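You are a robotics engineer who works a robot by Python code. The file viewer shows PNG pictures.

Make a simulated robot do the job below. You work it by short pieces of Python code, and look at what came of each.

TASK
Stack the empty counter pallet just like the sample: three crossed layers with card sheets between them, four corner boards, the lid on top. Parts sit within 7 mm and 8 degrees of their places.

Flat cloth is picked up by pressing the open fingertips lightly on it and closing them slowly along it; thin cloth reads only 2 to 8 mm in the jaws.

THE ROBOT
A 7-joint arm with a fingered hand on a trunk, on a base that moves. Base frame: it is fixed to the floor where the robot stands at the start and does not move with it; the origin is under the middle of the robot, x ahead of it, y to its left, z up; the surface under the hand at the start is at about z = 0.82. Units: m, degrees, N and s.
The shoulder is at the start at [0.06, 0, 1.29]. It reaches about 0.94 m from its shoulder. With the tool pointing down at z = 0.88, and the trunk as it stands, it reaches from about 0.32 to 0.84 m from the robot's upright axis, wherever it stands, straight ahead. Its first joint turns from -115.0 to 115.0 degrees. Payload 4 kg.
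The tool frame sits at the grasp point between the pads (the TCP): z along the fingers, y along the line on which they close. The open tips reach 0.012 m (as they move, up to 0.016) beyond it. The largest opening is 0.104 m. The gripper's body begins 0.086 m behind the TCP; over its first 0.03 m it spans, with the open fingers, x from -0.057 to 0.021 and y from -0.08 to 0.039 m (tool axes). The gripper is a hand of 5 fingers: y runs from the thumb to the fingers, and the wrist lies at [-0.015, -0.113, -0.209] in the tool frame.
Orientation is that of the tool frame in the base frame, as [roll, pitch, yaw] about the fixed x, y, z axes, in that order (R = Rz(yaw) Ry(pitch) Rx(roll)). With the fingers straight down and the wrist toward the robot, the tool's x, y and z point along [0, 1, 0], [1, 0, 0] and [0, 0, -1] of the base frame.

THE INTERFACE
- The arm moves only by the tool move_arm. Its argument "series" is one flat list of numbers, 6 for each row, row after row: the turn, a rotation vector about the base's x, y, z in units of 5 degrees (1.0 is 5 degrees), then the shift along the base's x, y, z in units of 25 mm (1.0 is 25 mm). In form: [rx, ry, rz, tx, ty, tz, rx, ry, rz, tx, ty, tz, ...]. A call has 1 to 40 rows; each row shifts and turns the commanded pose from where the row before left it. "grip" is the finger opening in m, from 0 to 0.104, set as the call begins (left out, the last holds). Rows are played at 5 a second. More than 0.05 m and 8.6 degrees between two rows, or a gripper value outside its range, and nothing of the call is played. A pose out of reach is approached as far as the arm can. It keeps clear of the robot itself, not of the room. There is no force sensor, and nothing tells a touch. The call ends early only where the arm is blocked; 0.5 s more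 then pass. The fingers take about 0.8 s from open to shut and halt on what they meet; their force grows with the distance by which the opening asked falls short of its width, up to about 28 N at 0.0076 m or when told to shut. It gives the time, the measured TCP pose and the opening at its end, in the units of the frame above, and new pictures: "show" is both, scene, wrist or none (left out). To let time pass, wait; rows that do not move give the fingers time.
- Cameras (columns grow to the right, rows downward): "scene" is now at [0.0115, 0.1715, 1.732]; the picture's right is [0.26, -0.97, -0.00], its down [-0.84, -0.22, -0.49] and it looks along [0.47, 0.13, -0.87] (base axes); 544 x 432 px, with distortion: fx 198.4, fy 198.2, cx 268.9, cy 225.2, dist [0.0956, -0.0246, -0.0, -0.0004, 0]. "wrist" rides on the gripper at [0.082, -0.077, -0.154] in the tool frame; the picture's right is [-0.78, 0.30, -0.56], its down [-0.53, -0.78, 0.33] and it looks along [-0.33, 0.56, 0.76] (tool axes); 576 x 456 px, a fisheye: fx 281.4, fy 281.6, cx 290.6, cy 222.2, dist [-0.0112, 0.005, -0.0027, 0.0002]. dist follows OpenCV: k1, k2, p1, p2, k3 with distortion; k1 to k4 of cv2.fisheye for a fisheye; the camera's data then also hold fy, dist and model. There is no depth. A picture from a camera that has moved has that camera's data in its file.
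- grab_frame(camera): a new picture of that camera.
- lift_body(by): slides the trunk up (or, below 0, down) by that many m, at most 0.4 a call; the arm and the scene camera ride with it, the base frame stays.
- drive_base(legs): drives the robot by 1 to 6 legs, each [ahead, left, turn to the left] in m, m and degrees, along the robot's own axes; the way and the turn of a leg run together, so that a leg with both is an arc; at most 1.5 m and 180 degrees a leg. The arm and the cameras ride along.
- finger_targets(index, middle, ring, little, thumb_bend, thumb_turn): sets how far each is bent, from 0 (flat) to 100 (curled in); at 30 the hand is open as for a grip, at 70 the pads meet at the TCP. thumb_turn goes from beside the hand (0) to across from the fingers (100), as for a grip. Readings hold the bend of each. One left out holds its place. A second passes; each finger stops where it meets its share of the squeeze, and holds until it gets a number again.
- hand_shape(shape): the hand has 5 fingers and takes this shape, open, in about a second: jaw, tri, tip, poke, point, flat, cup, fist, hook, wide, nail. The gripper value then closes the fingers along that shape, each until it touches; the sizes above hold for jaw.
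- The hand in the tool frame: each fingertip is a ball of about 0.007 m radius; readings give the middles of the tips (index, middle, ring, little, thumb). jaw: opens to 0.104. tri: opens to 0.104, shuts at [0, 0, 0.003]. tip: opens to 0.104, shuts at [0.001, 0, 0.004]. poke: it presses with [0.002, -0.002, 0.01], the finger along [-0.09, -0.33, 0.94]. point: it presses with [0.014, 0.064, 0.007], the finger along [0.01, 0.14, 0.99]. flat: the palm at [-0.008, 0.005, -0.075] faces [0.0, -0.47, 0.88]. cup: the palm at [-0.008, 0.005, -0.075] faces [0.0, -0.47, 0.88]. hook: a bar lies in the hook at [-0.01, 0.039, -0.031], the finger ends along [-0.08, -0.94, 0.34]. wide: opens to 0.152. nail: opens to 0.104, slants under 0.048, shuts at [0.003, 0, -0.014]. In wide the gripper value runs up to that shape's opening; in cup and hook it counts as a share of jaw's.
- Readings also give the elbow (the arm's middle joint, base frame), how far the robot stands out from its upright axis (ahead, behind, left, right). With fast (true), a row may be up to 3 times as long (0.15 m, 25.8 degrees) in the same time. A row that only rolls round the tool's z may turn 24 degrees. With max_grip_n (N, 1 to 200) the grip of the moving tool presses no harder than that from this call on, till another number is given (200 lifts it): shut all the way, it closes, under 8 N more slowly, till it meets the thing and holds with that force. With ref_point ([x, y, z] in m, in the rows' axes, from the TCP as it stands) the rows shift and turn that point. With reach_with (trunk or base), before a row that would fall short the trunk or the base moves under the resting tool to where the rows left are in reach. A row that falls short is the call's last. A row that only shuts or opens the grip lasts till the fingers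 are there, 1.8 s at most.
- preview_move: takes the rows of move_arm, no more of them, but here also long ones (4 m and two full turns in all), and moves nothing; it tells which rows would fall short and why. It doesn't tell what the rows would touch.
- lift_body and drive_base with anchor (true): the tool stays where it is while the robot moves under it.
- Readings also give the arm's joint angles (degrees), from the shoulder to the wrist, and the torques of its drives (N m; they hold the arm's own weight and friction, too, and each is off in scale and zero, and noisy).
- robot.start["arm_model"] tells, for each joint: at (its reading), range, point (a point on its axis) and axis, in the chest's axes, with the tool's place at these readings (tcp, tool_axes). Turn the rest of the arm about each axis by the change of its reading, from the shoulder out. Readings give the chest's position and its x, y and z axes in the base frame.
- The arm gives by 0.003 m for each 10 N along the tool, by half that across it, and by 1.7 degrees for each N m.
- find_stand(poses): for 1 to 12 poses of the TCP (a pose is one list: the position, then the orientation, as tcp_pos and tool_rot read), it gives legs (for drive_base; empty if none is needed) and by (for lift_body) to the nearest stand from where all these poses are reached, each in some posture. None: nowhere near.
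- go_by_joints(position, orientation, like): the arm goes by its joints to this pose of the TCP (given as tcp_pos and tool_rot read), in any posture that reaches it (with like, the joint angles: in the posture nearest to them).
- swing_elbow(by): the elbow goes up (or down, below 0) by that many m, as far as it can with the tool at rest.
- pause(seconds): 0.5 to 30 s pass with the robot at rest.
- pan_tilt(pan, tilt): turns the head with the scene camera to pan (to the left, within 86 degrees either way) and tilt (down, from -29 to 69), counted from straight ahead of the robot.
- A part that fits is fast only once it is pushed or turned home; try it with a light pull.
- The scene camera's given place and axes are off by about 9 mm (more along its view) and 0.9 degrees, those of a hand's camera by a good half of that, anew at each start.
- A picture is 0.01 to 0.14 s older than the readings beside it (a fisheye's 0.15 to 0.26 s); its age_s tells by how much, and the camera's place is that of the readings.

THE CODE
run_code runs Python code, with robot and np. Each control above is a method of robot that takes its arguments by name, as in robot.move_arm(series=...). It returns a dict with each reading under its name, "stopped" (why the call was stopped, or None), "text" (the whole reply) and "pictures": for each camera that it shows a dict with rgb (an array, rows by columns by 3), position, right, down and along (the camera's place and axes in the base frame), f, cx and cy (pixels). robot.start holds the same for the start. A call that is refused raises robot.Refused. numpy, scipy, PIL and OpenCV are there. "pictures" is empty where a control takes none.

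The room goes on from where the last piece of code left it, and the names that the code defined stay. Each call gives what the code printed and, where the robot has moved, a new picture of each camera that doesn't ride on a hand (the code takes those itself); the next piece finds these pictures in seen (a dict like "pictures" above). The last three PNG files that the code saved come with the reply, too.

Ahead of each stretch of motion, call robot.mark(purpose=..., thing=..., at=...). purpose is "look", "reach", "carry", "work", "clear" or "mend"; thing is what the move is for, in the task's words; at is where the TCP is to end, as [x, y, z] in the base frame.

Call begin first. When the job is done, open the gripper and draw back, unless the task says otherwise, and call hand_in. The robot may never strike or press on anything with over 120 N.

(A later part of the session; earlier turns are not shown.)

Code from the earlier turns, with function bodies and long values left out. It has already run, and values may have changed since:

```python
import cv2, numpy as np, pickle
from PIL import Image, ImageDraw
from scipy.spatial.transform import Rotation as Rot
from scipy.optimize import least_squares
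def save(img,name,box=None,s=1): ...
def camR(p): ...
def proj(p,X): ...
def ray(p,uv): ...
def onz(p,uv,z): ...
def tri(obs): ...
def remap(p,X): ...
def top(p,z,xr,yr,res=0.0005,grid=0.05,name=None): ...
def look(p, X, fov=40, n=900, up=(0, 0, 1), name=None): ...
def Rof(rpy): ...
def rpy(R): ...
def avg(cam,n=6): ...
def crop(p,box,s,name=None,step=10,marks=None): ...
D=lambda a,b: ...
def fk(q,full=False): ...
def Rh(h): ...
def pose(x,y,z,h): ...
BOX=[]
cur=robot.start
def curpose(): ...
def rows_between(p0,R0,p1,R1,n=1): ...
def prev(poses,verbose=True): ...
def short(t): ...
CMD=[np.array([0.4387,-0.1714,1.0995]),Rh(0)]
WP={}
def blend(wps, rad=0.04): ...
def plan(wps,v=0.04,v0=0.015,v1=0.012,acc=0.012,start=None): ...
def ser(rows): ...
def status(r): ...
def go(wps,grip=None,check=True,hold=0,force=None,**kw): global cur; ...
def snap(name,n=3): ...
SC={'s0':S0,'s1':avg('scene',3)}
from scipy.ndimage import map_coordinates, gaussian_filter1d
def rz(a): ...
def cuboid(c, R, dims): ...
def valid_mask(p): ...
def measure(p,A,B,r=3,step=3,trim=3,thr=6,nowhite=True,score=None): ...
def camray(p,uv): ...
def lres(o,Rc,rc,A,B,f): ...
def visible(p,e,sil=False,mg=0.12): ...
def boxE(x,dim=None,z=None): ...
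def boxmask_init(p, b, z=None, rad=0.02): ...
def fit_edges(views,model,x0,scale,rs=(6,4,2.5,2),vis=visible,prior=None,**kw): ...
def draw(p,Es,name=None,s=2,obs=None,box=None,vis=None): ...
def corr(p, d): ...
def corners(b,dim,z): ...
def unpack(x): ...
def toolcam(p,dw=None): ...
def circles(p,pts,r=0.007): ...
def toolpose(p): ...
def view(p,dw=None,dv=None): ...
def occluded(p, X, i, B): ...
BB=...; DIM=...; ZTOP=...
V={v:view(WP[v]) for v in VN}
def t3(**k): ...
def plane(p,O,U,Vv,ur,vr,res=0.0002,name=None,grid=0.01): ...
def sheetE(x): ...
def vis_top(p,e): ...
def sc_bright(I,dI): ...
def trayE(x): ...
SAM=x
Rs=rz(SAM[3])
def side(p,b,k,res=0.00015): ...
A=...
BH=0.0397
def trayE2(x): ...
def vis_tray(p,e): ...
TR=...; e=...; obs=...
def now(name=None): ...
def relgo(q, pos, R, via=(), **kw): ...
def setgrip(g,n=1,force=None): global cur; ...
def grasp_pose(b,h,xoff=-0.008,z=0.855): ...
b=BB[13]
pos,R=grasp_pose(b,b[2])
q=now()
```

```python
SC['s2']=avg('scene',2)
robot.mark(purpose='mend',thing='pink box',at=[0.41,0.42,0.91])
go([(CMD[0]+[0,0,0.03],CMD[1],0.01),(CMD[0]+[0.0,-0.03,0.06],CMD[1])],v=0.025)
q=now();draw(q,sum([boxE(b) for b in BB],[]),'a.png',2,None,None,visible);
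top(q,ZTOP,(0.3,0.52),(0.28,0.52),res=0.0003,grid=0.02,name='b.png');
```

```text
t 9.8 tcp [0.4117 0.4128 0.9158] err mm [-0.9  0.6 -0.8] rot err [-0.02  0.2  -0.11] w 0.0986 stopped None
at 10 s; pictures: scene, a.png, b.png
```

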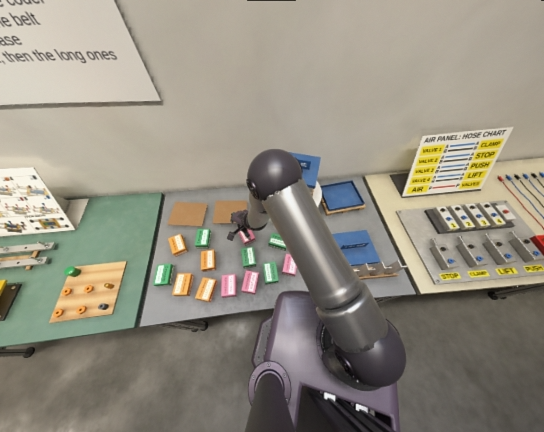

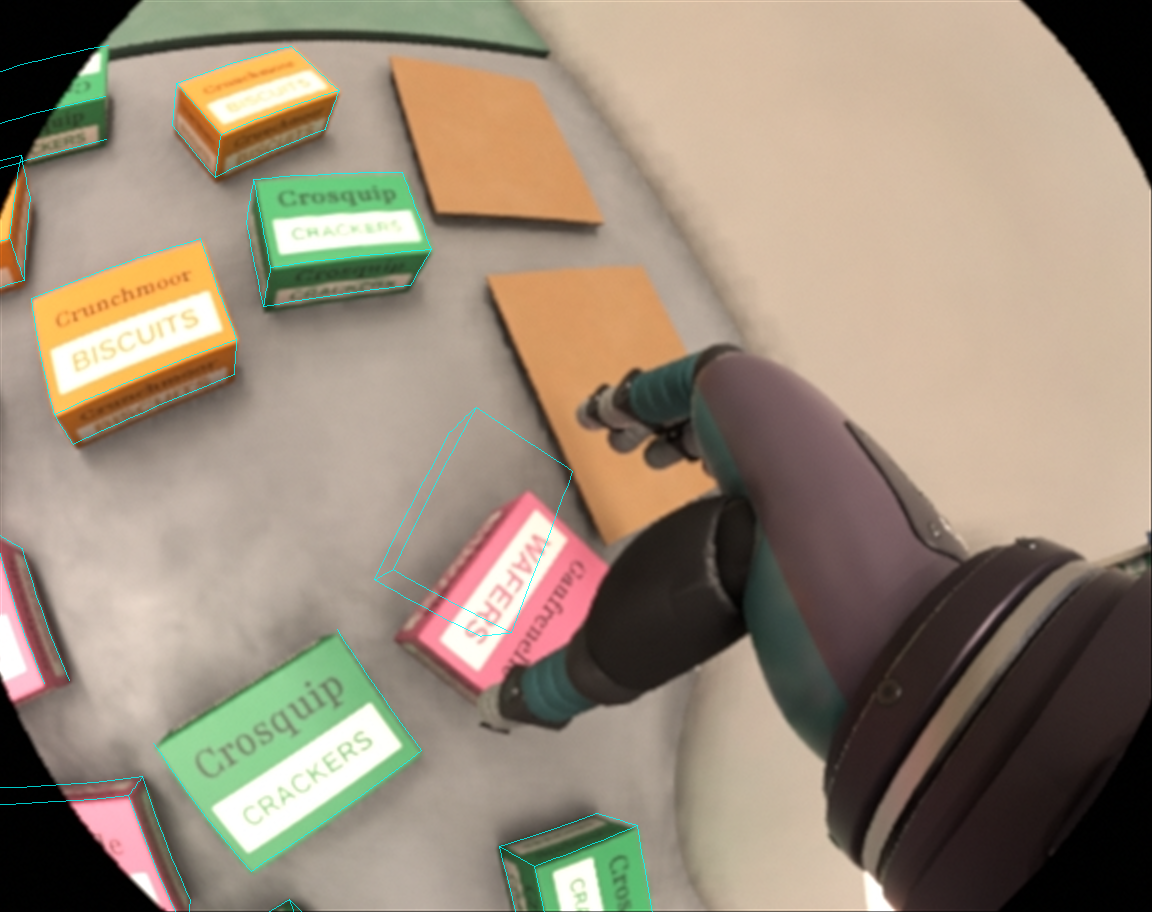

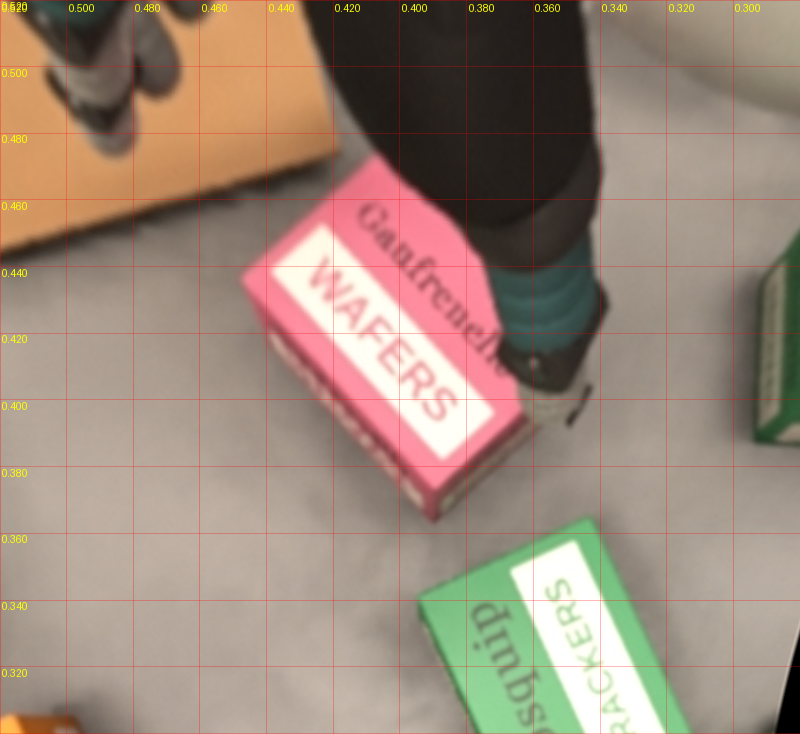

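```python
def colmask(img,c):
    im=img.astype(float);r,g,b=im[...,0],im[...,1],im[...,2];white=im.min(-1)>215
    if c=='P': m=(r>215)&(r-g>35)&(b>=g-4)
    if c=='O': m=(r>225)&(r-b>110)&(g>125)
    if c=='G': m=(g>150)&(g-r>40)
    return m,white
def locate(q,c,b0,z=None,rad=0.07,dyaw=30):
    z=ZTOP if z is None else z;res=0.001;best=(-1e9,)
    g=np.arange(-rad-0.055,rad+0.055,res);U,W_=np.meshgrid(g,g,indexing='ij')
    vm=dict(q);vm['rgb']=valid_mask(q)*255
    Lh,Wh=int(DIM[0]/res),int(DIM[1]/res)
    for yaw in b0[2]+np.arange(-dyaw,dyaw+0.1,3):
        R=rz(yaw);X=np.array([b0[0],b0[1],z])+U[...,None]*R[:,0]+W_[...,None]*R[:,1]
        m,wh=colmask(remap(q,X),c);ok=remap(vm,X)>128
        sc_=np.where(ok,np.where(m,1.,np.where(wh,0.7,-1.)),0.).astype(np.float32);mo=(m&ok).astype(np.float32)
        S=cv2.boxFilter(sc_,-1,(Wh,Lh),normalize=False)-(cv2.boxFilter(mo,-1,(Wh+8,Lh+8),normalize=False)-cv2.boxFilter(mo,-1,(Wh,Lh),normalize=False))
        S[np.hypot(U,W_)>rad]=-1e9;k=np.unravel_index(S.argmax(),S.shape)
        if S[k]>best[0]: best=(S[k],X[k][0],X[k][1],yaw)
    x,obs,e=fit_edges([q],lambda x:boxE(x,z=z),best[1:],[.001,.001,1],rs=(4,2.5,1.5),vis=lambda p,e:visible(p,e,mg=0.25))
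    return x,e,best[0],obs
def hand_spheres(w):
    y=w/2+0.007
    return [(np.array([.005,y,.005]),.0075),(np.array([-.011,y,.005]),.0075),(np.array([-.028,y,.002]),.0075),(np.array([0,-y,.004]),.009),(np.array([0,-y-0.004,-.008]),.010),(np.array([-.011,y+.004,-.008]),.009)]
def clearance(pos,R,w,skip,gone):
    d=9;who=None
    for j,b in enumerate(BB):
        if j==skip or j in gone: continue
        for c,r in hand_spheres(w):
            X=(pos+R@c-[b[0],b[1],0])@rz(b[2]);e=np.linalg.norm(np.maximum([abs(X[0])-DIM[0]/2,abs(X[1])-DIM[1]/2,X[2]-ZTOP],0))-r
            if e<d: d,who=e,j
    return round(d*1000,1),who
GONE=set()
x,e,s_,obs=locate(q,'P',BB[13]);print(x,e,s_);BB[13]=x
pos,R=grasp_pose(x,x[2]);print(pos,clearance(pos,R,0.104,13,GONE));print(cur['bend'],cur['fingertips'])
draw(q,boxE(x),'a.png',4,obs,(170,200,370,400),visible);
```

```text
[ 0.4234  0.3986 42.2656] 0.031115926144782122 2487.5
[0.4183 0.4048 0.855 ] (np.float64(3.9), 8)
[30.0, 30.0, 30.0, 30.0, 34.0, 97.0] [[0.0052, 0.0582, 0.0029], [-0.0112, 0.0594, 0.0037], [-0.0276, 0.0595, 0.0002], [-0.0429, 0.0575, -0.0192], [-0.0003, -0.0599, 0.0012]]
at 10 s; pictures: a.png
```

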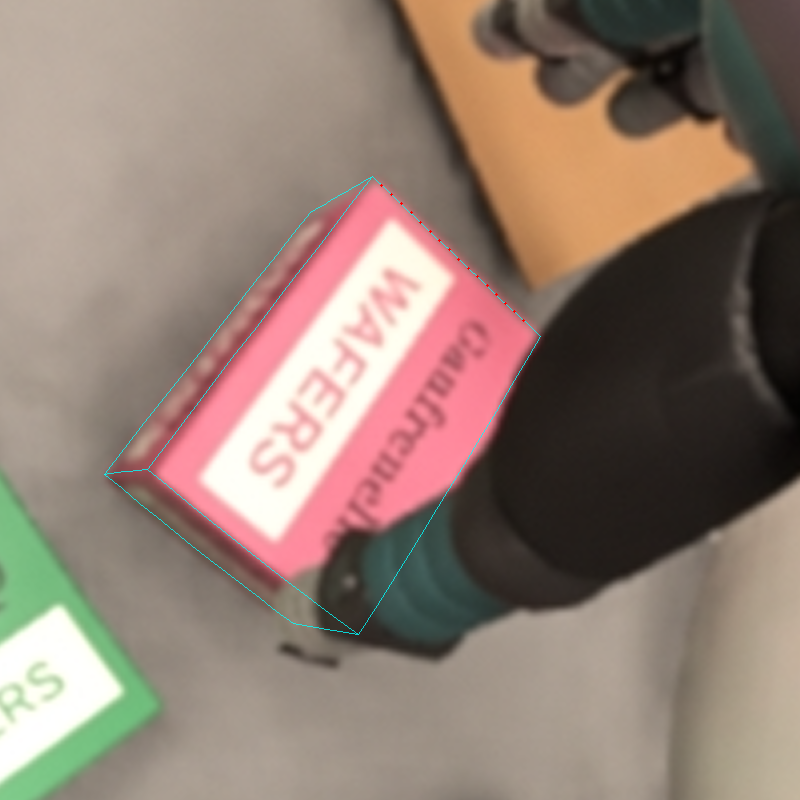

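```python
LAB=np.array([0.0385,0.001,0.0225])  # half length, near and far edge across the box
SLAB=np.array([0.0185,0.0345])       # side label: depth of its upper and lower edge below the top
def boxE6(c,R,sgn,bloom=0.,lab=None,sides=True):
    lab=LAB if lab is None else lab
    E=cuboid(c,R,(DIM[0],DIM[1],BH));E=E[:4]+E[8:]
    a,b0,b1=lab[0]+bloom,lab[1]-bloom,lab[2]+bloom
    P=[c+R@np.array([u,sgn*v,0]) for u,v in ((a,b0),(a,b1),(-a,b1),(-a,b0))]
    E+=[(P[i],P[(i+1)%4],R[:,2],R[:,2],'l') for i in range(4)]
    if sides:
        for e in E[:4]:
            for d in SLAB:
                m=(e[1]-e[0])*0.07;E.append((e[0]+m-R[:,2]*d,e[1]-m-R[:,2]*d,e[3],e[3],'s'))
    return E
def vis6(p,e):
    v=p['position']-(e[0]+e[1])/2;v/=np.linalg.norm(v);a,b=v@e[2],v@e[3]
    if e[4] in 'lt': return a>0.1
    if e[4]=='s': return a>0.3
    return (a>0.25 and (b<0 or b>0.25)) or (b>0.25 and a<0)
def labside(q,c,R):
    u=np.linspace(-0.035,0.035,30);s=[]
    for sg in (1,-1):
        X=np.array([[c+R@np.array([a,sg*b,0]) for a in u] for b in (0.005,0.012,0.019)])
        s.append((remap(q,X).min(-1)>215).mean())
    return 1 if s[0]>s[1] else -1
def fit6(views,model,x0,scale,prior,rs=(3,2,1.5),keep=None,vis=vis6):
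    x=np.array(x0,float);x0=x.copy()
    for r in rs:
        E=model(x);obs=[]
        for p in views:
            for k,e in enumerate(E):
                if vis(p,e) and (keep is None or keep(k,e)):
                    uv=measure(p,e[0],e[1],r=r,nowhite=e[4]=='t',score=(lambda I,dI:np.abs(dI).max(2)*(gaussian_filter1d(I.min(2),4,axis=1)>170)) if e[4]=='l' else None,thr=10 if e[4]=='l' else 5)
                    if len(uv)>2: obs.append((p,k,camray(p,uv),uv,{'l':1,'t':0.8,'v':0.5,'s':0.5}.get(e[4],1)))
        def f(y):
            E=model(y);rr=[]
            for p,k,rc,uv,w_ in obs:
                e=lres(p['position'],camR(p),rc,E[k][0],E[k][1],p['f']);c2=max(0.4,r/3)**2
                rr.append(np.sign(e)*np.sqrt(c2*np.log1p(e*e/c2))*w_/0.25/np.sqrt(max(1,len(e)/3)))
            return np.concatenate(rr+[(y-x0)/prior])
        s=least_squares(f,x,x_scale=scale);x=s.x
    E=model(x);e=np.concatenate([lres(p['position'],camR(p),rc,E[k][0],E[k][1],p['f']) for p,k,rc,uv,w_ in obs]) if obs else np.array([9])
    return x,obs,(round(float(np.median(abs(e))),2),len(e)),np.sqrt(np.diag(np.linalg.inv(s.jac.T@s.jac)))
SG={}
for v,i in (('w3',13),('w3',8),('w3',5),('w2',8),('w2',9),('w2',6),('w1',9),('w1',10),('w1',14),('w3',11)):
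    b=BB[i] if i!=13 else np.array([0.4158,0.437,55.66]);c=np.array([b[0],b[1],ZTOP]);sg=labside(V[v],c,rz(b[2]));SG[i]=sg
    x,obs,e,sd=fit6([V[v]],lambda x:boxE6(np.array([x[0],x[1],ZTOP]),rz(x[2]),sg,lab=x[3:6],sides=False),np.r_[b,LAB],[.001,.001,1,.001,.001,.001],np.array([.01,.01,10,.01,.01,.01]))
    print(v,i,sg,x[:3]-b,x[3:],e)
```

```text
w3 13 1 [ 0.0001  0.0002 -0.1248] [ 0.0385 -0.0006  0.0209] (0.07, 133)
w3 8 -1 [-0.0003 -0.0004  0.1953] [ 0.0388 -0.0003  0.0215] (0.11, 159)
w3 5 -1 [-0.0001 -0.     -0.0055] [ 0.0386 -0.0003  0.0211] (0.12, 161)
w2 8 -1 [-0.0001  0.0001  0.075 ] [ 0.039  -0.0005  0.0215] (0.05, 128)
w2 9 -1 [ 0.0001 -0.0001 -0.1347] [ 0.039  -0.0002  0.0219] (0.18, 127)
w2 6 1 [ 0.     -0.0006 -0.0958] [ 0.0392 -0.0002  0.0219] (0.18, 134)
w1 9 -1 [-0.0001  0.0001 -0.3777] [ 0.0388 -0.0003  0.0213] (0.04, 111)
w1 10 -1 [ 0.     -0.0002 -0.1598] [ 0.0388 -0.0003  0.0214] (0.05, 110)
w1 14 1 [-0.0002 -0.     -0.0081] [0.0381 0.0004 0.0208] (0.11, 93)
w3 11 -1 [ 0.0003  0.0001 -0.0071] [ 0.0388 -0.0009  0.0211] (0.16, 131)
at 10 s; pictures: none, as the robot has not moved
```

```python
LAB=np.array([0.0385,-0.0001,0.0211])
def refine(q,b,z=None,rs=(4,2.5,1.5),keep=None):
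    z=ZTOP if z is None else z
    sg=labside(q,np.array([b[0],b[1],z]),rz(b[2]))
    x,obs,e,sd=fit6([q],lambda x:boxE6(np.array([x[0],x[1],z]),rz(x[2]),sg,x[3],sides=False),np.r_[b[:3],0],[.001,.001,1,.001],np.array([.01,.01,10,.0005]),rs=rs,keep=keep)
    return x[:3],sg,e,obs
def find(q,i,rad=0.07):
    x,e,s_,obs=locate(q,BOX[i]['c'],BB[i],rad=rad)
    x,sg,e,obs=refine(q,x);print('box',i,x,'moved mm',np.round((x[:2]-BB[i][:2])*1000,1),round(x[2]-BB[i][2],1),e,round(s_))
    BB[i]=x;SG[i]=sg;return x
def descend(q,i,dh=0,xoff=-0.008,z=0.855,w=0.104,grip=None):
    b=BB[i];pos,R=grasp_pose(b,b[2]+dh,xoff,z);print('clear',clearance(pos,R,w,i,GONE))
    hz=min(q['tt'][2]-pos[2],0.035)
    via=[(pos+[0,0,hz-0.003],R,0.01)] if np.linalg.norm(q['tt'][:2]-pos[:2])>0.003 else []
    relgo(q,pos,R,via=via,v=0.02,v1=0.008,grip=grip)
    q=now();b0=BB[i].copy();x=find(q,i,rad=0.03)
    loc=q['tR'].T@(np.array([x[0],x[1],ZTOP])-q['tt']);print('box in tool',np.round(loc*1000,1),'err',np.round((q['tt']-pos)*1000,1))
    return q,loc
find(q,13)
robot.mark(purpose='reach',thing='pink box',at=[0.418,0.405,0.855])
q,loc=descend(q,13,grip=0.104,xoff=-0.006)
draw(q,boxE6(np.r_[BB[13][:2],ZTOP],rz(BB[13][2]),SG[13]),'a.png',4,None,(170,170,400,400),vis6);
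if abs(loc[1])<0.004 and abs(loc[0]+0.006)<0.005:
    setgrip(0.0825)
    p=snap('g13');save(p['rgb'],'b.png',None,2)
```

```text
box 13 [ 0.4245  0.3976 42.298 ] moved mm [ 1.1 -1. ] 0.0 (0.17, 115) 2535
clear (np.float64(5.1), 8)
t 11.5 tcp [0.4221 0.4013 0.8556] err mm [ 0.6 -0.4 -0.5] rot err [0.08 0.12 0.07] w 0.0986 stopped None
box 13 [ 0.4128  0.3874 42.4757] moved mm [-11.7 -10.2] 0.2 (0.13, 98) -905
box in tool [ -3.9 -16.3  -3.4] err [ 1.4 -1.1  0.5]
at 11 s; pictures: scene, a.png
```

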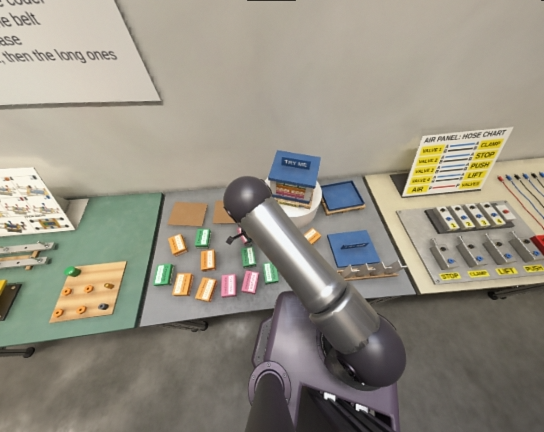

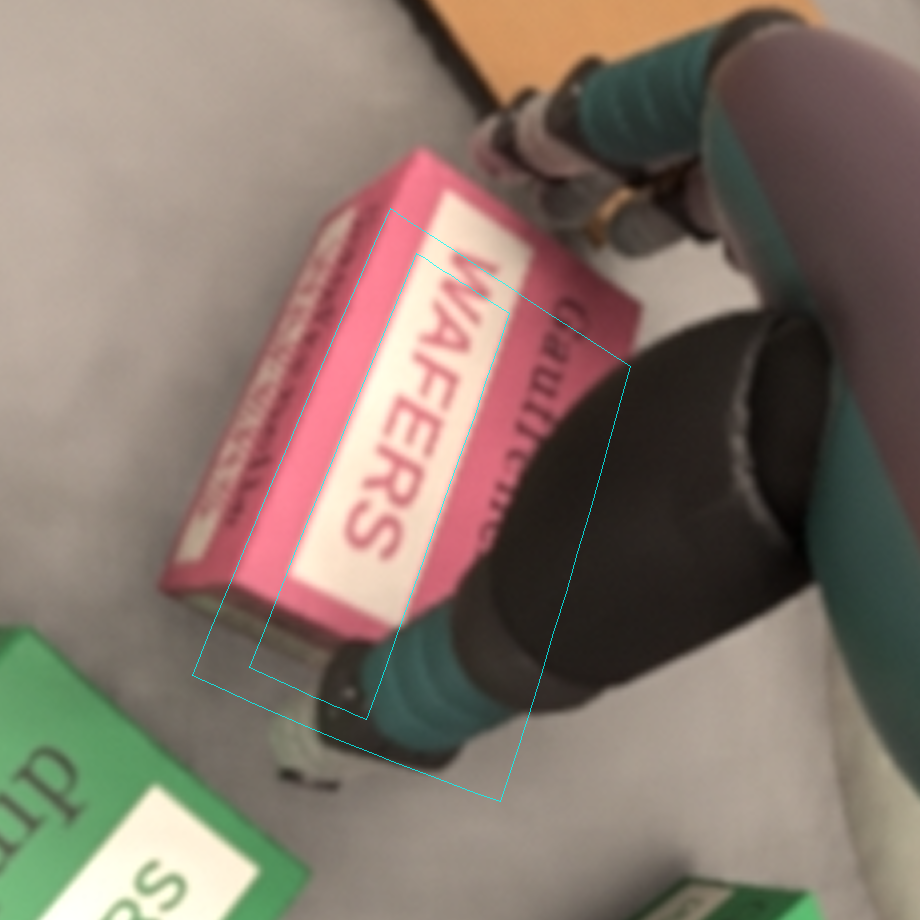

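```python
def labside(q,c,R):
    u=np.linspace(-0.035,0.035,30);s=[];vm=dict(q);vm['rgb']=valid_mask(q)*255
    for sg in (1,-1):
        X=np.array([[c+R@np.array([a,sg*b,0]) for a in u] for b in (0.003,0.008,0.013,0.018)])
        I=remap(q,X).astype(float);ok=(remap(vm,X)>128)&(I.max(-1)>110)
        s.append(((I.min(-1)/(I.max(-1)+1)>0.72)&ok).sum()/(ok.sum()+15))
    return 1 if s[0]>s[1] else -1
def sc_lab(I,dI): return np.abs(gaussian_filter1d(I.min(2),2,axis=1,order=1)*4)*(gaussian_filter1d(I.max(2),3,axis=1)>110)
def fit6(views,model,x0,scale,prior,rs=(3,2,1.5),keep=None,vis=vis6):
    x=np.array(x0,float);x0=x.copy()
    for r in rs:
        E=model(x);obs=[]
        for p in views:
            for k,e in enumerate(E):
                if vis(p,e) and (keep is None or keep(k,e)):
                    uv=measure(p,e[0],e[1],r=r,nowhite=e[4]=='t',score=sc_lab if e[4]=='l' else None,thr=8 if e[4]=='l' else 5)
                    if len(uv)>2: obs.append((p,k,camray(p,uv),uv,{'l':1,'t':0.8,'v':0.5,'s':0.5}.get(e[4],1)))
        def f(y):
            E=model(y);rr=[]
            for p,k,rc,uv,w_ in obs:
                e=lres(p['position'],camR(p),rc,E[k][0],E[k][1],p['f']);c2=max(0.4,r/3)**2
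                rr.append(np.sign(e)*np.sqrt(c2*np.log1p(e*e/c2))*w_/0.25/np.sqrt(max(1,len(e)/3)))
            return np.concatenate(rr+[(y-x0)/prior])
        s=least_squares(f,x,x_scale=scale);x=s.x
    E=model(x);e=np.concatenate([lres(p['position'],camR(p),rc,E[k][0],E[k][1],p['f']) for p,k,rc,uv,w_ in obs]) if obs else np.array([9])
    return x,obs,(round(float(np.median(abs(e))),2),len(e)),np.sqrt(np.diag(np.linalg.inv(s.jac.T@s.jac)))
def colmask(img,c):
    im=img.astype(float);r,g,b=im[...,0],im[...,1],im[...,2];white=(im.min(-1)>195)
    if c=='P': m=(r>185)&(r-g>35)&(b>=g-4)
    if c=='O': m=(r>195)&(r-b>115)&(g>110)
    if c=='G': m=(g>125)&(g-r>35)
    return m,white
BB[13]=[0.4245,0.3976,42.298]
x,sg,e,obs=refine(q,BB[13]);print(x,sg,e)
loc=q['tR'].T@(np.array([x[0],x[1],ZTOP])-q['tt']);print(loc)
if abs(loc[1])<0.004 and abs(loc[0]+0.006)<0.005 and e[1]>100:
    BB[13]=x;SG[13]=sg
    setgrip(0.0825)
    q=now();print(cur['text'])
    draw(q,boxE6(np.r_[BB[13][:2],ZTOP],rz(BB[13][2]),SG[13])+circles(q,q['tt']+q['tips']@q['tR'].T),'a.png',4,None,(170,170,400,400));
```

```text
[ 0.4244  0.3977 42.3671] 1 (0.22, 138)
[-0.004  -0.0008 -0.0034]
t 12.6 tcp [0.4221 0.4013 0.8556] err mm [ 0.6 -0.4 -0.5] rot err [0.01 0.05 0.07] w 0.0847 stopped None
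[38.0, 38.0, 39.0, 41.0, 37.0, 98.0] [[0.0062, 0.0478, 0.0044], [-0.011, 0.0489, 0.0044], [-0.0278, 0.0485, -0.0005], [-0.0422, 0.0461, -0.0144], [-0.001, -0.051, 0.0028]]
t: 12.6
tcp_pos: [0.4221, 0.4013, 0.8556]
tool_rot: [179.9, 0.1, 132.5]
gripper_width: 0.0847
shape: jaw
bend: [38.0, 38.0, 39.0, 41.0, 37.0, 98.0]
fingertips: [[0.0062, 0.0478, 0.0044], [-0.011, 0.0489, 0.0044], [-0.0278, 0.0485, -0.0005], [-0.0422, 0.0461, -0.0144], [-0.001, -0.051, 0.0028]]
joint angles: [-56.4, 71.7, -11.0, 93.8, -5.7, -21.8, 19.8]
joint torques: [-0.16, -25.42, -0.84, -2.0, 0.18, -1.23, -0.04]
elbow: [0.2449, 0.2802, 1.3992]
joints allow a turn about the tool's z of: [170.0, -30.0]
trunk travel left (down, up): [-0.87, 0.12]
robot x, y, heading: [0.0022, 0.0, -0.1]
stands out: [0.496, 0.276, 0.453, 0.276]
chest position: [0.0019, 0.002, 1.289]
chest axes: [[1.0, 0.0, -0.0012], [0.0, 1.0, -0.0022], [0.0012, 0.0022, 1.0]]
head pan, tilt: [14.9, 60.8]
at 13 s; pictures: scene, a.png
```

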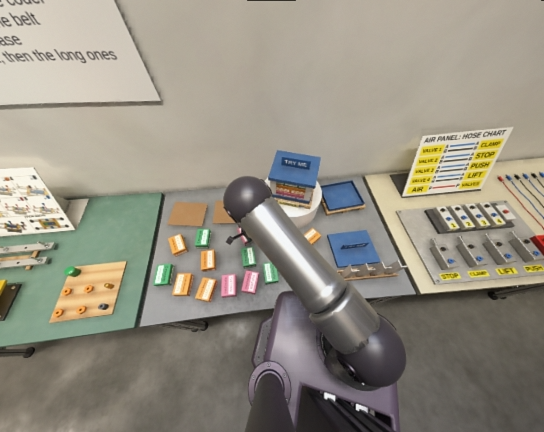

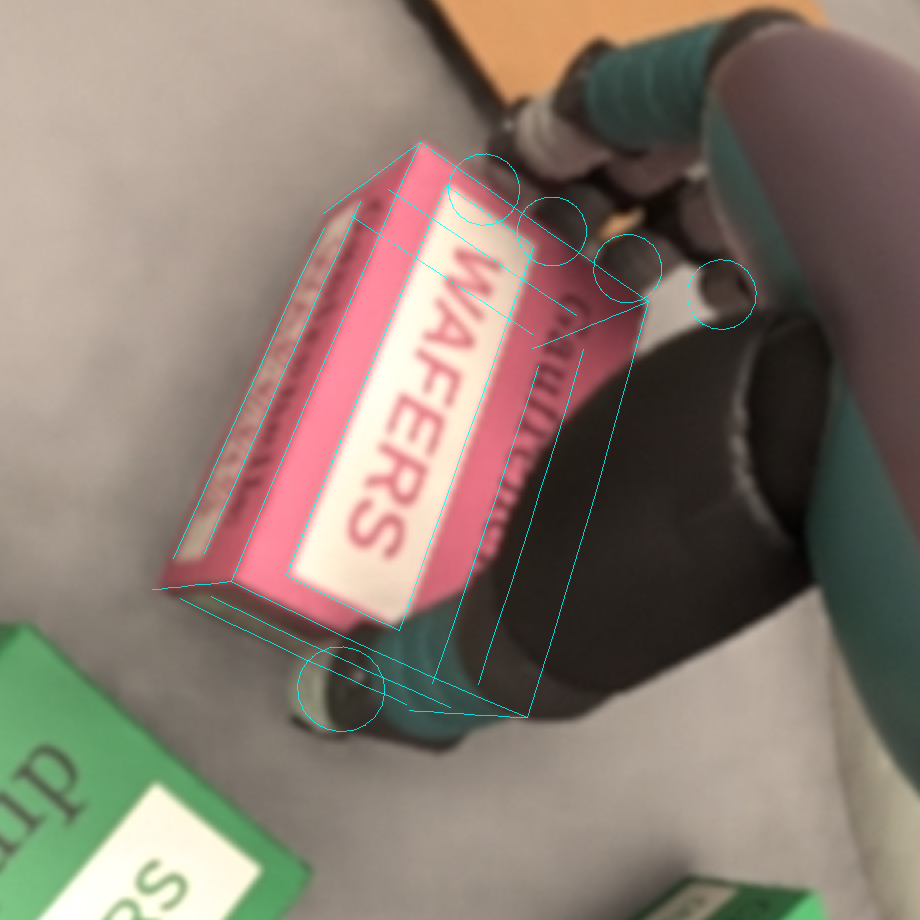

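```python
TRAY=np.array([0.773,-0.029,26.0]);ZF=0.849
def slot(u,v): # u to the left, v to the back
    return (np.r_[TRAY[:2],0]+rz(TRAY[2])@np.array([v,u,0]))[:2]
GAP=0.001
PU=DIM[1]+GAP;PU2=(DIM[0]+GAP)/2;VA=(DIM[1]+GAP)/2;VB=(DIM[0]+GAP)/2
s_=slot(PU,-VA);R=Rh(TRAY[2]);hov=np.r_[s_,0.93]-R@np.array([-0.004,-0.001,0])
robot.mark(purpose='carry',thing='pink box',at=[float(hov[0]),float(hov[1]),0.885])
go([(CMD[0]+[0,0,0.09],CMD[1],0.04),([0.41,0.17,0.96],Rh(34),0.1),([0.55,-0.03,0.96],Rh(28),0.1),(hov+[0,0,0.025],R,0.03),(hov,R)],v=0.045)
GONE.add(13)
q=now();print(cur['fingertips'],cur['joint angles'])
TRm=np.r_[TRAY[:2],0.866,TRAY[2],0.161,0.190,0.0195,0.003,0.017]
draw(q,trayE2(TRm),'a.png',2,None,None,vis_tray);
```

```text
t 16.9 tcp [0.7181 0.0146 0.9307] err mm [-1.9 -0.4  0.7] rot err [-0.27 -0.13 -0.  ] w 0.083 stopped None
[[0.0062, 0.0478, 0.0044], [-0.0113, 0.0477, 0.0039], [-0.0278, 0.0485, -0.0005], [-0.0425, 0.0445, -0.0146], [-0.0005, -0.0488, 0.0029]] [-5.1, 72.3, -17.7, 67.9, -94.3, -29.0, 83.9]
at 17 s; pictures: scene, a.png
```

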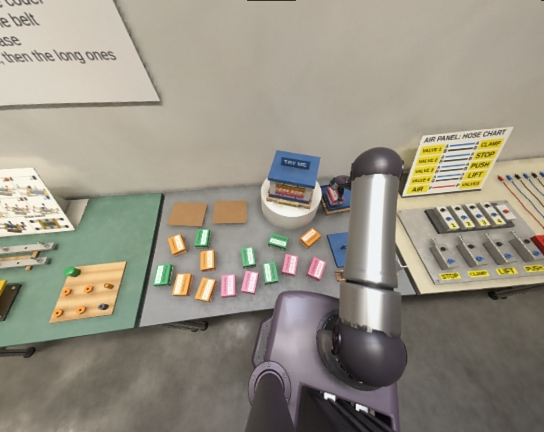

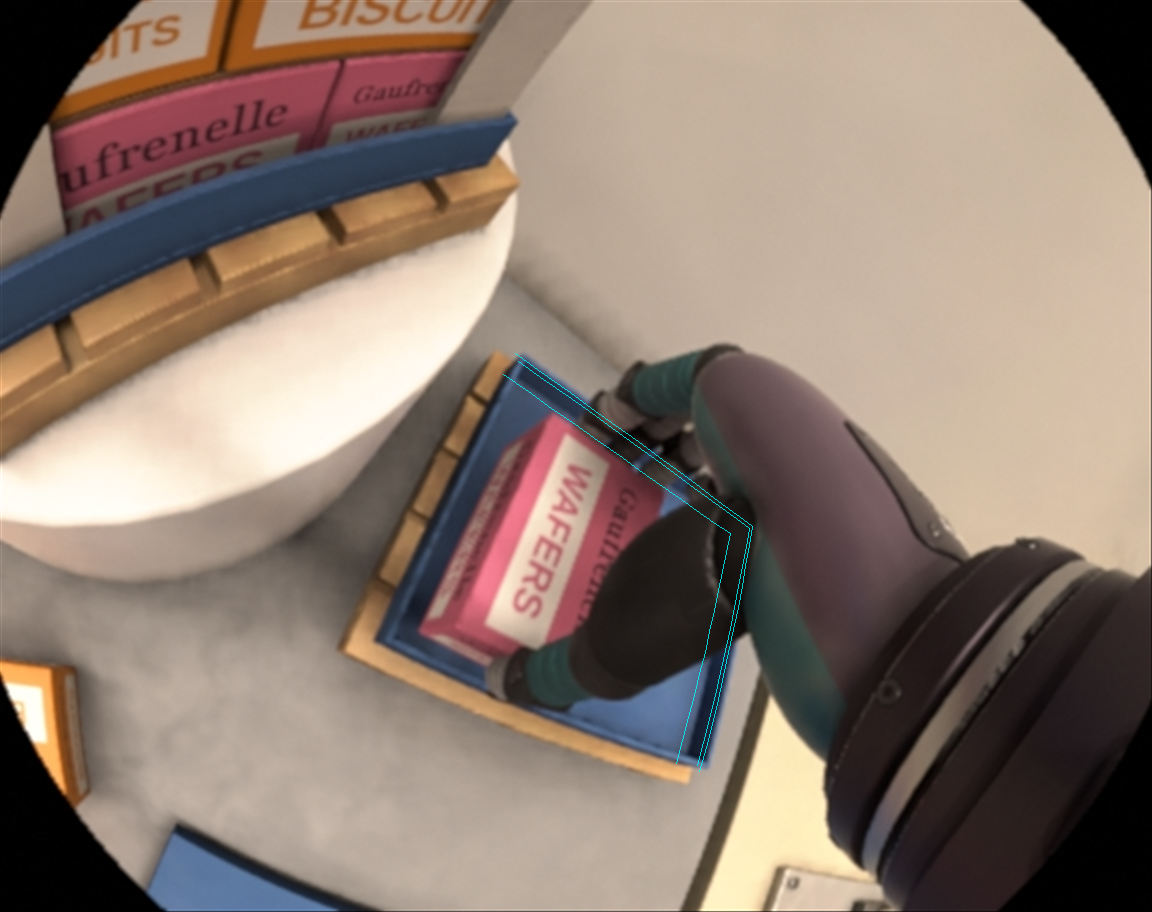

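```python
QH1=q
Rt_=rz(TRAY[2]);C=np.r_[TRAY[:2],0.866]
plane(q,C,-Rt_[:,1],Rt_[:,0],(-0.12,0.12),(-0.105,0.105),res=0.0002,name='a.png')
plane(q,np.array([SAM[0],SAM[1],0])-Rs[:,1]*0.087,Rs[:,0],[0,0,1],(-0.10,0.10),(0.96,1.06),res=0.00014,name='b.png')
def inhand(q,sg,along,c0=None,name=None):
    # box pose in the tool frame. along: True if its length lies along the closing line
    t=toolcam(q);t['mask']=valid_mask(q)
    R0=np.array([[0,1,0],[1,0,0],[0,0,-1.]]) if along else np.array([[-1,0,0],[0,1,0],[0,0,-1.]])
    c0=np.array([-0.005,-0.0005,-0.004]) if c0 is None else c0
    if sg is None: sg=labside(t,c0,R0)
    mod=lambda x:boxE6(x[:3],Rot.from_rotvec(x[3:6],degrees=True).as_matrix()@R0,sg,x[6])
    x,obs,e,sd=fit6([t],mod,np.r_[c0,0,0,0,0],[.001]*3+[1]*3+[.001],np.array([.005,.002,.002,3,3,3,.0004]),rs=(5,3,2,1.5))
    print('in hand mm',np.round(x[:3]*1000,1),'deg',np.round(x[3:6],2),e,'sd',np.round(sd[:3]*1000,2),np.round(sd[3:6],2))
    if name: draw(t,mod(x),name,4,obs,(170,170,400,400),vis6)
    return x[:3],Rot.from_rotvec(x[3:6],degrees=True).as_matrix()@R0
cb,Rb=inhand(q,None,True,name='c.png')
```

```text
in hand mm [-3.8 -0.5 -4.3] deg [1.23 0.35 1.26] (0.13, 140) sd [0.4  0.39 0.87] [0.54 0.43 0.24]
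at 17 s; pictures: a.png, b.png, c.png
```

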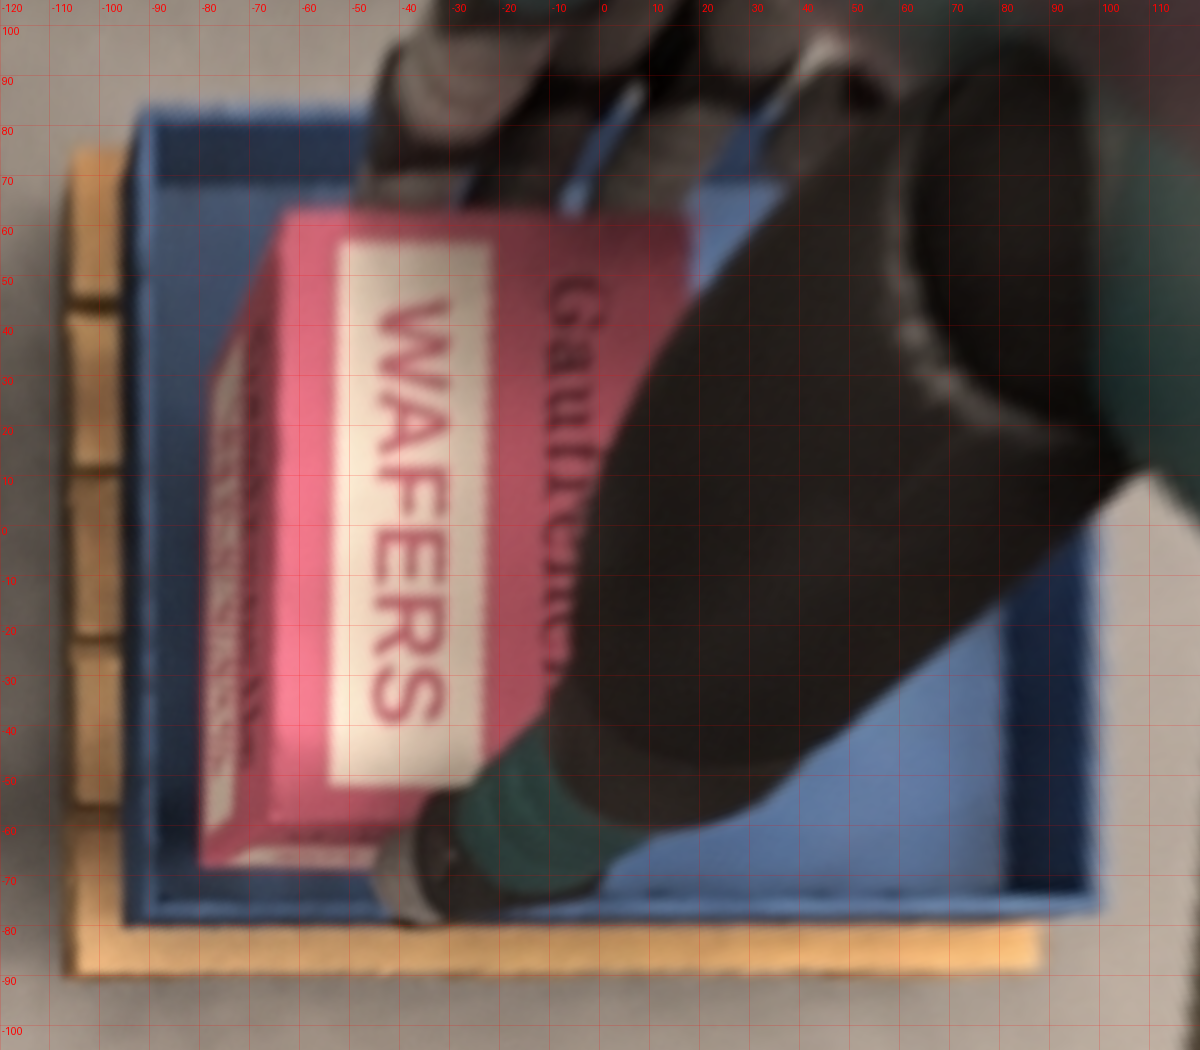

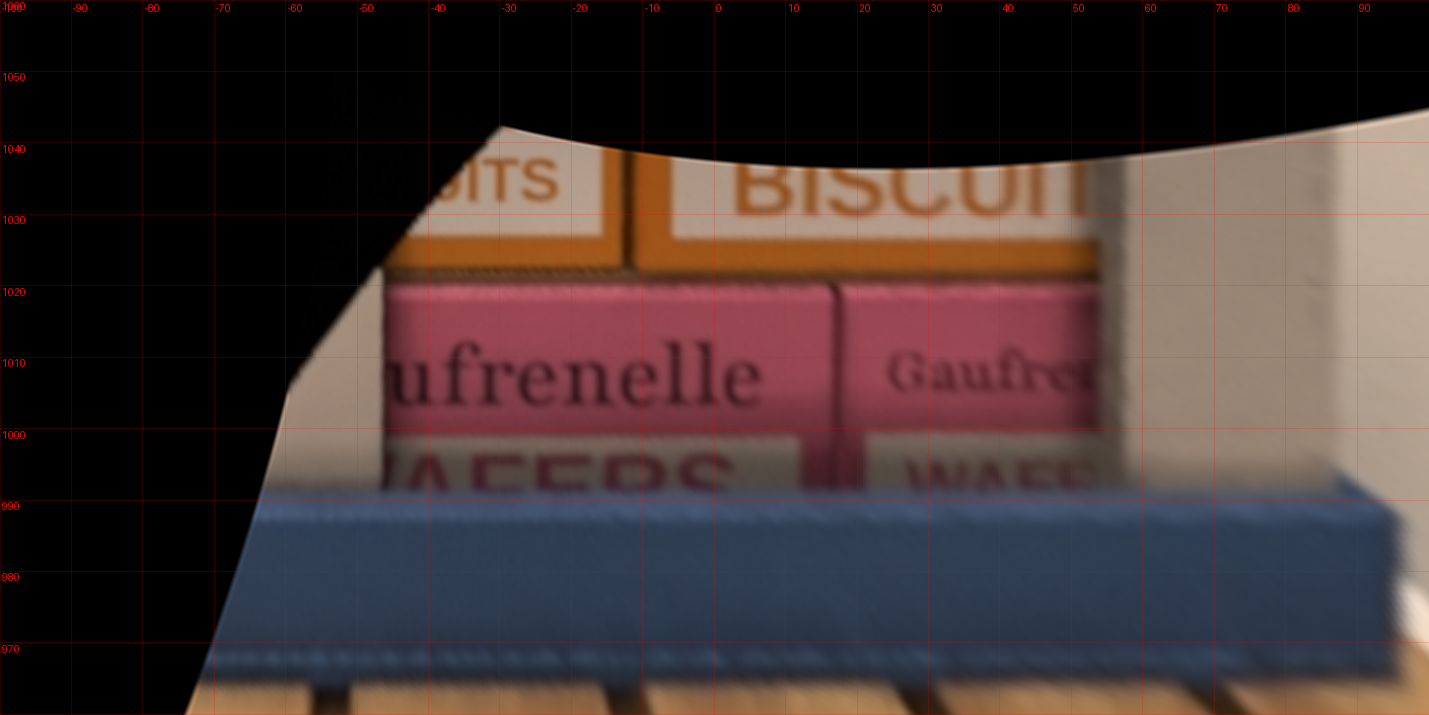

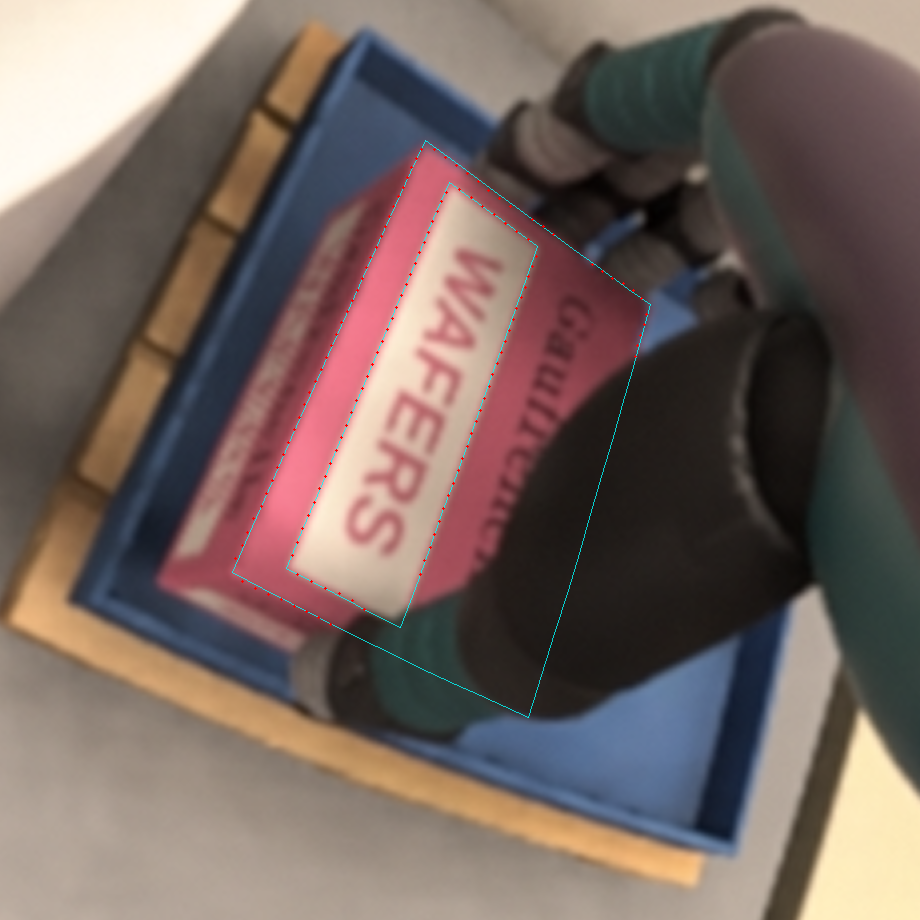

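```python
def heldmask(q,cb,Rb,pad=5):
    t=toolcam(q);E=cuboid(cb,Rb,(DIM[0],DIM[1],BH));uv=proj(t,np.array([e[0] for e in E[:8]]))
    m=np.zeros(q['rgb'].shape[:2],np.uint8);cv2.fillConvexPoly(m,cv2.convexHull(uv.astype(np.int32)),1)
    for c in q['tips']: cv2.line(m,tuple(proj(t,c).astype(int)),(380,270),1,28)
    m=cv2.dilate(m,np.ones((2*pad+1,2*pad+1)))
    r=dict(q);r['mask']=valid_mask(q)*(1-m);return r
def vis_tray(p,e):
    v=p['position']-(e[0]+e[1])/2;d=np.linalg.norm(v);v/=d;b=v@e[3]
    if e[4]=='ot': return b>0.2 or (d<0.35 and b<-0.02)
    if e[4]=='ob': return b>0.04 if d<0.35 else b>0.2
    if e[4]=='it': return b>0.2 or d<0.35
    if e[4]=='ib': return b>0.2
    return False
c0=np.r_[slot(-0.0042,0.003),0.866]
qm=heldmask(q,cb,Rb)
def trayfit(views,x0,free=True):
    pr=np.array([.01,.01,.002,3,.002,.002,.002,.001,.002]) if free else np.array([.01,.01,1e-5,3,1e-5,1e-5,1e-5,1e-5,1e-5])
    return fit6(views,trayE2,x0,[.001,.001,.001,1]+[.001]*5,pr,rs=(1.5,1.2,1),vis=vis_tray)
x,obs,e,sd=trayfit([qm,V['w0']],np.r_[c0,26.3,0.162,0.192,0.0195,0.003,0.017]);print(x,e,sd)
x1,obs1,e,sd=trayfit([qm],x,False);print(x1,e,sd)
TRm=x.copy()
draw(qm,trayE2(x1),'a.png',5,obs1,(160,165,400,400),vis_tray)
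def vis6(p,e):
    v=p['position']-(e[0]+e[1])/2;v/=np.linalg.norm(v);a,b=v@e[2],v@e[3]
    if e[4] in 'lt': return a>0.1
    if e[4]=='s': return a>0.2
    return (a>0.15 and (b<0 or b>0.15)) or (b>0.15 and a<0)
fit6.__defaults__=((3,2,1.5),None,vis6)
cb,Rb=inhand(q,None,True,name='c.png')
```

```text
[ 0.7778 -0.0303  0.8653 26.1902  0.163   0.1902  0.0194  0.0031  0.0176] (0.1, 335) [0.0003 0.0001 0.0004 0.0791 0.0005 0.0004 0.0006 0.0002 0.0003]
[ 0.7778 -0.0303  0.8653 26.1803  0.163   0.1902  0.0194  0.0031  0.0176] (0.07, 194) [0.0001 0.0001 0.     0.0714 0.     0.     0.     0.     0.    ]
in hand mm [-4.  -0.4 -4. ] deg [1.14 0.32 1.27] (0.25, 208) sd [0.31 0.31 0.71] [0.47 0.32 0.21]
at 17 s; pictures: a.png, c.png
```

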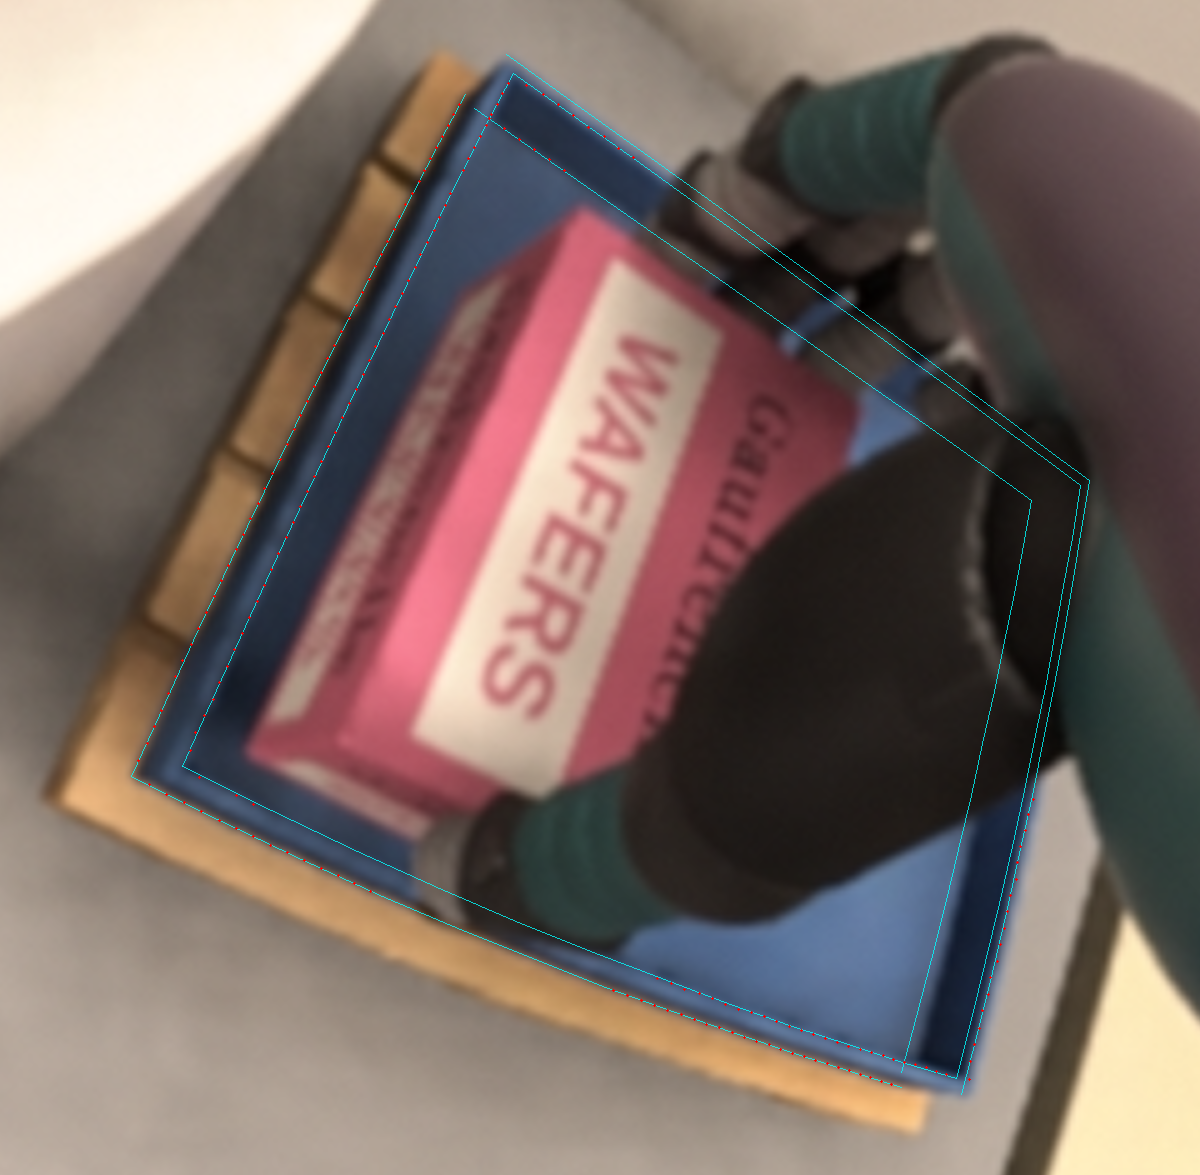

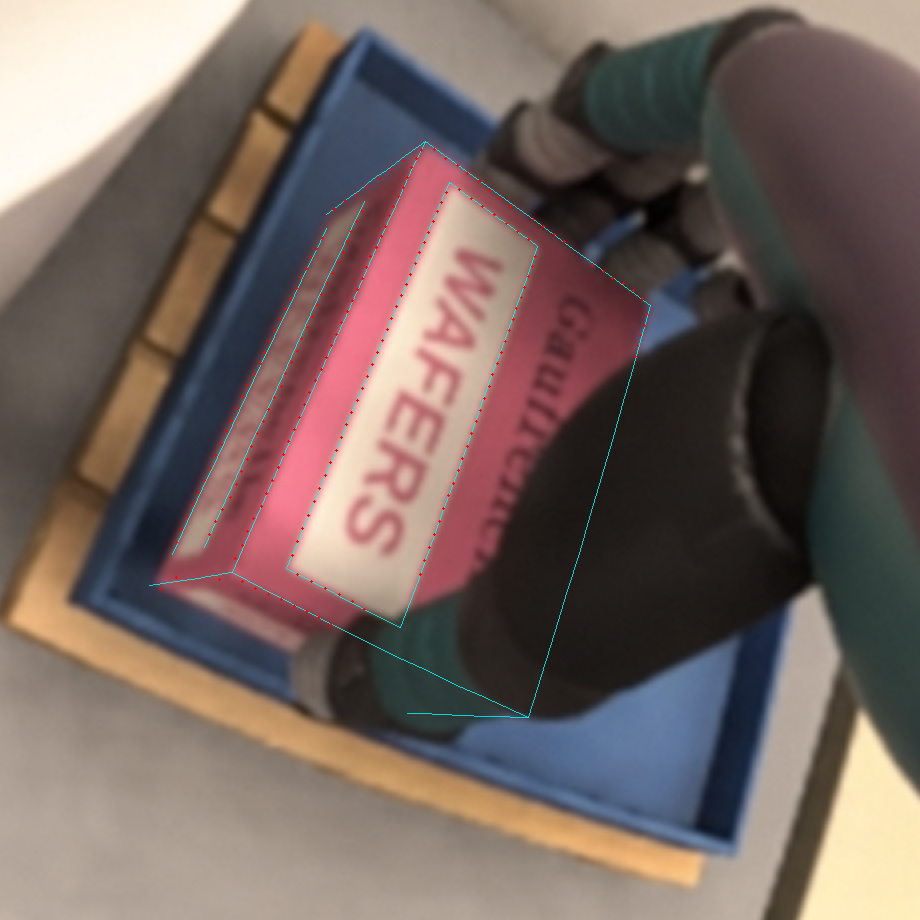

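```python
x0=np.r_[slot(-0.0042,0.003),0.866,26.2,0.1625,0.192,0.0195,0.003,0.0176]
pr=np.array([.01,.01,.003,3,.003,.003,.003,.0005,.003])
x,obs,e,sd=fit6([qm,V['w0']],trayE2,x0,[.001,.001,.001,1]+[.001]*5,pr,rs=(2.5,2,1.5),vis=vis_tray);print(x,e,sd)
x1,obs1,e,sd=fit6([qm],trayE2,x0,[.001,.001,.001,1]+[.001]*5,pr*[1,1,.01,1,1,1,1,1,1],rs=(2.5,2,1.5),vis=vis_tray);print(x1,e,sd)
x2,obs2,e,sd=fit6([V['w0']],trayE2,x1,[.001,.001,.001,1]+[.001]*5,pr*[1,1,1,1,.01,.01,.01,.01,.01],rs=(2,1.5),vis=vis_tray);print(x2,e,sd)
draw(qm,trayE2(x),'a.png',5,obs,(160,165,400,400),vis_tray)
draw(V['w0'],trayE2(x),'b.png',9,obs,(140,60,280,180),vis_tray);
```

```text
[ 0.7762 -0.0306  0.8663 26.2621  0.1599  0.1893  0.0205  0.0027  0.015 ] (0.16, 374) [0.0003 0.0002 0.0004 0.0775 0.0005 0.0005 0.0006 0.0002 0.0003]
[ 0.7776 -0.0316  0.866  26.2463  0.158   0.1875  0.0324  0.0007  0.0171] (0.26, 285) [0.0001 0.0001 0.     0.0876 0.0003 0.0003 0.001  0.0002 0.0003]
[ 0.7702 -0.0297  0.8698 26.3225  0.158   0.1875  0.0324  0.0007  0.0171] (0.17, 130) [0.0013 0.0003 0.0012 0.2174 0.     0.     0.     0.     0.    ]
at 17 s; pictures: a.png, b.png
```

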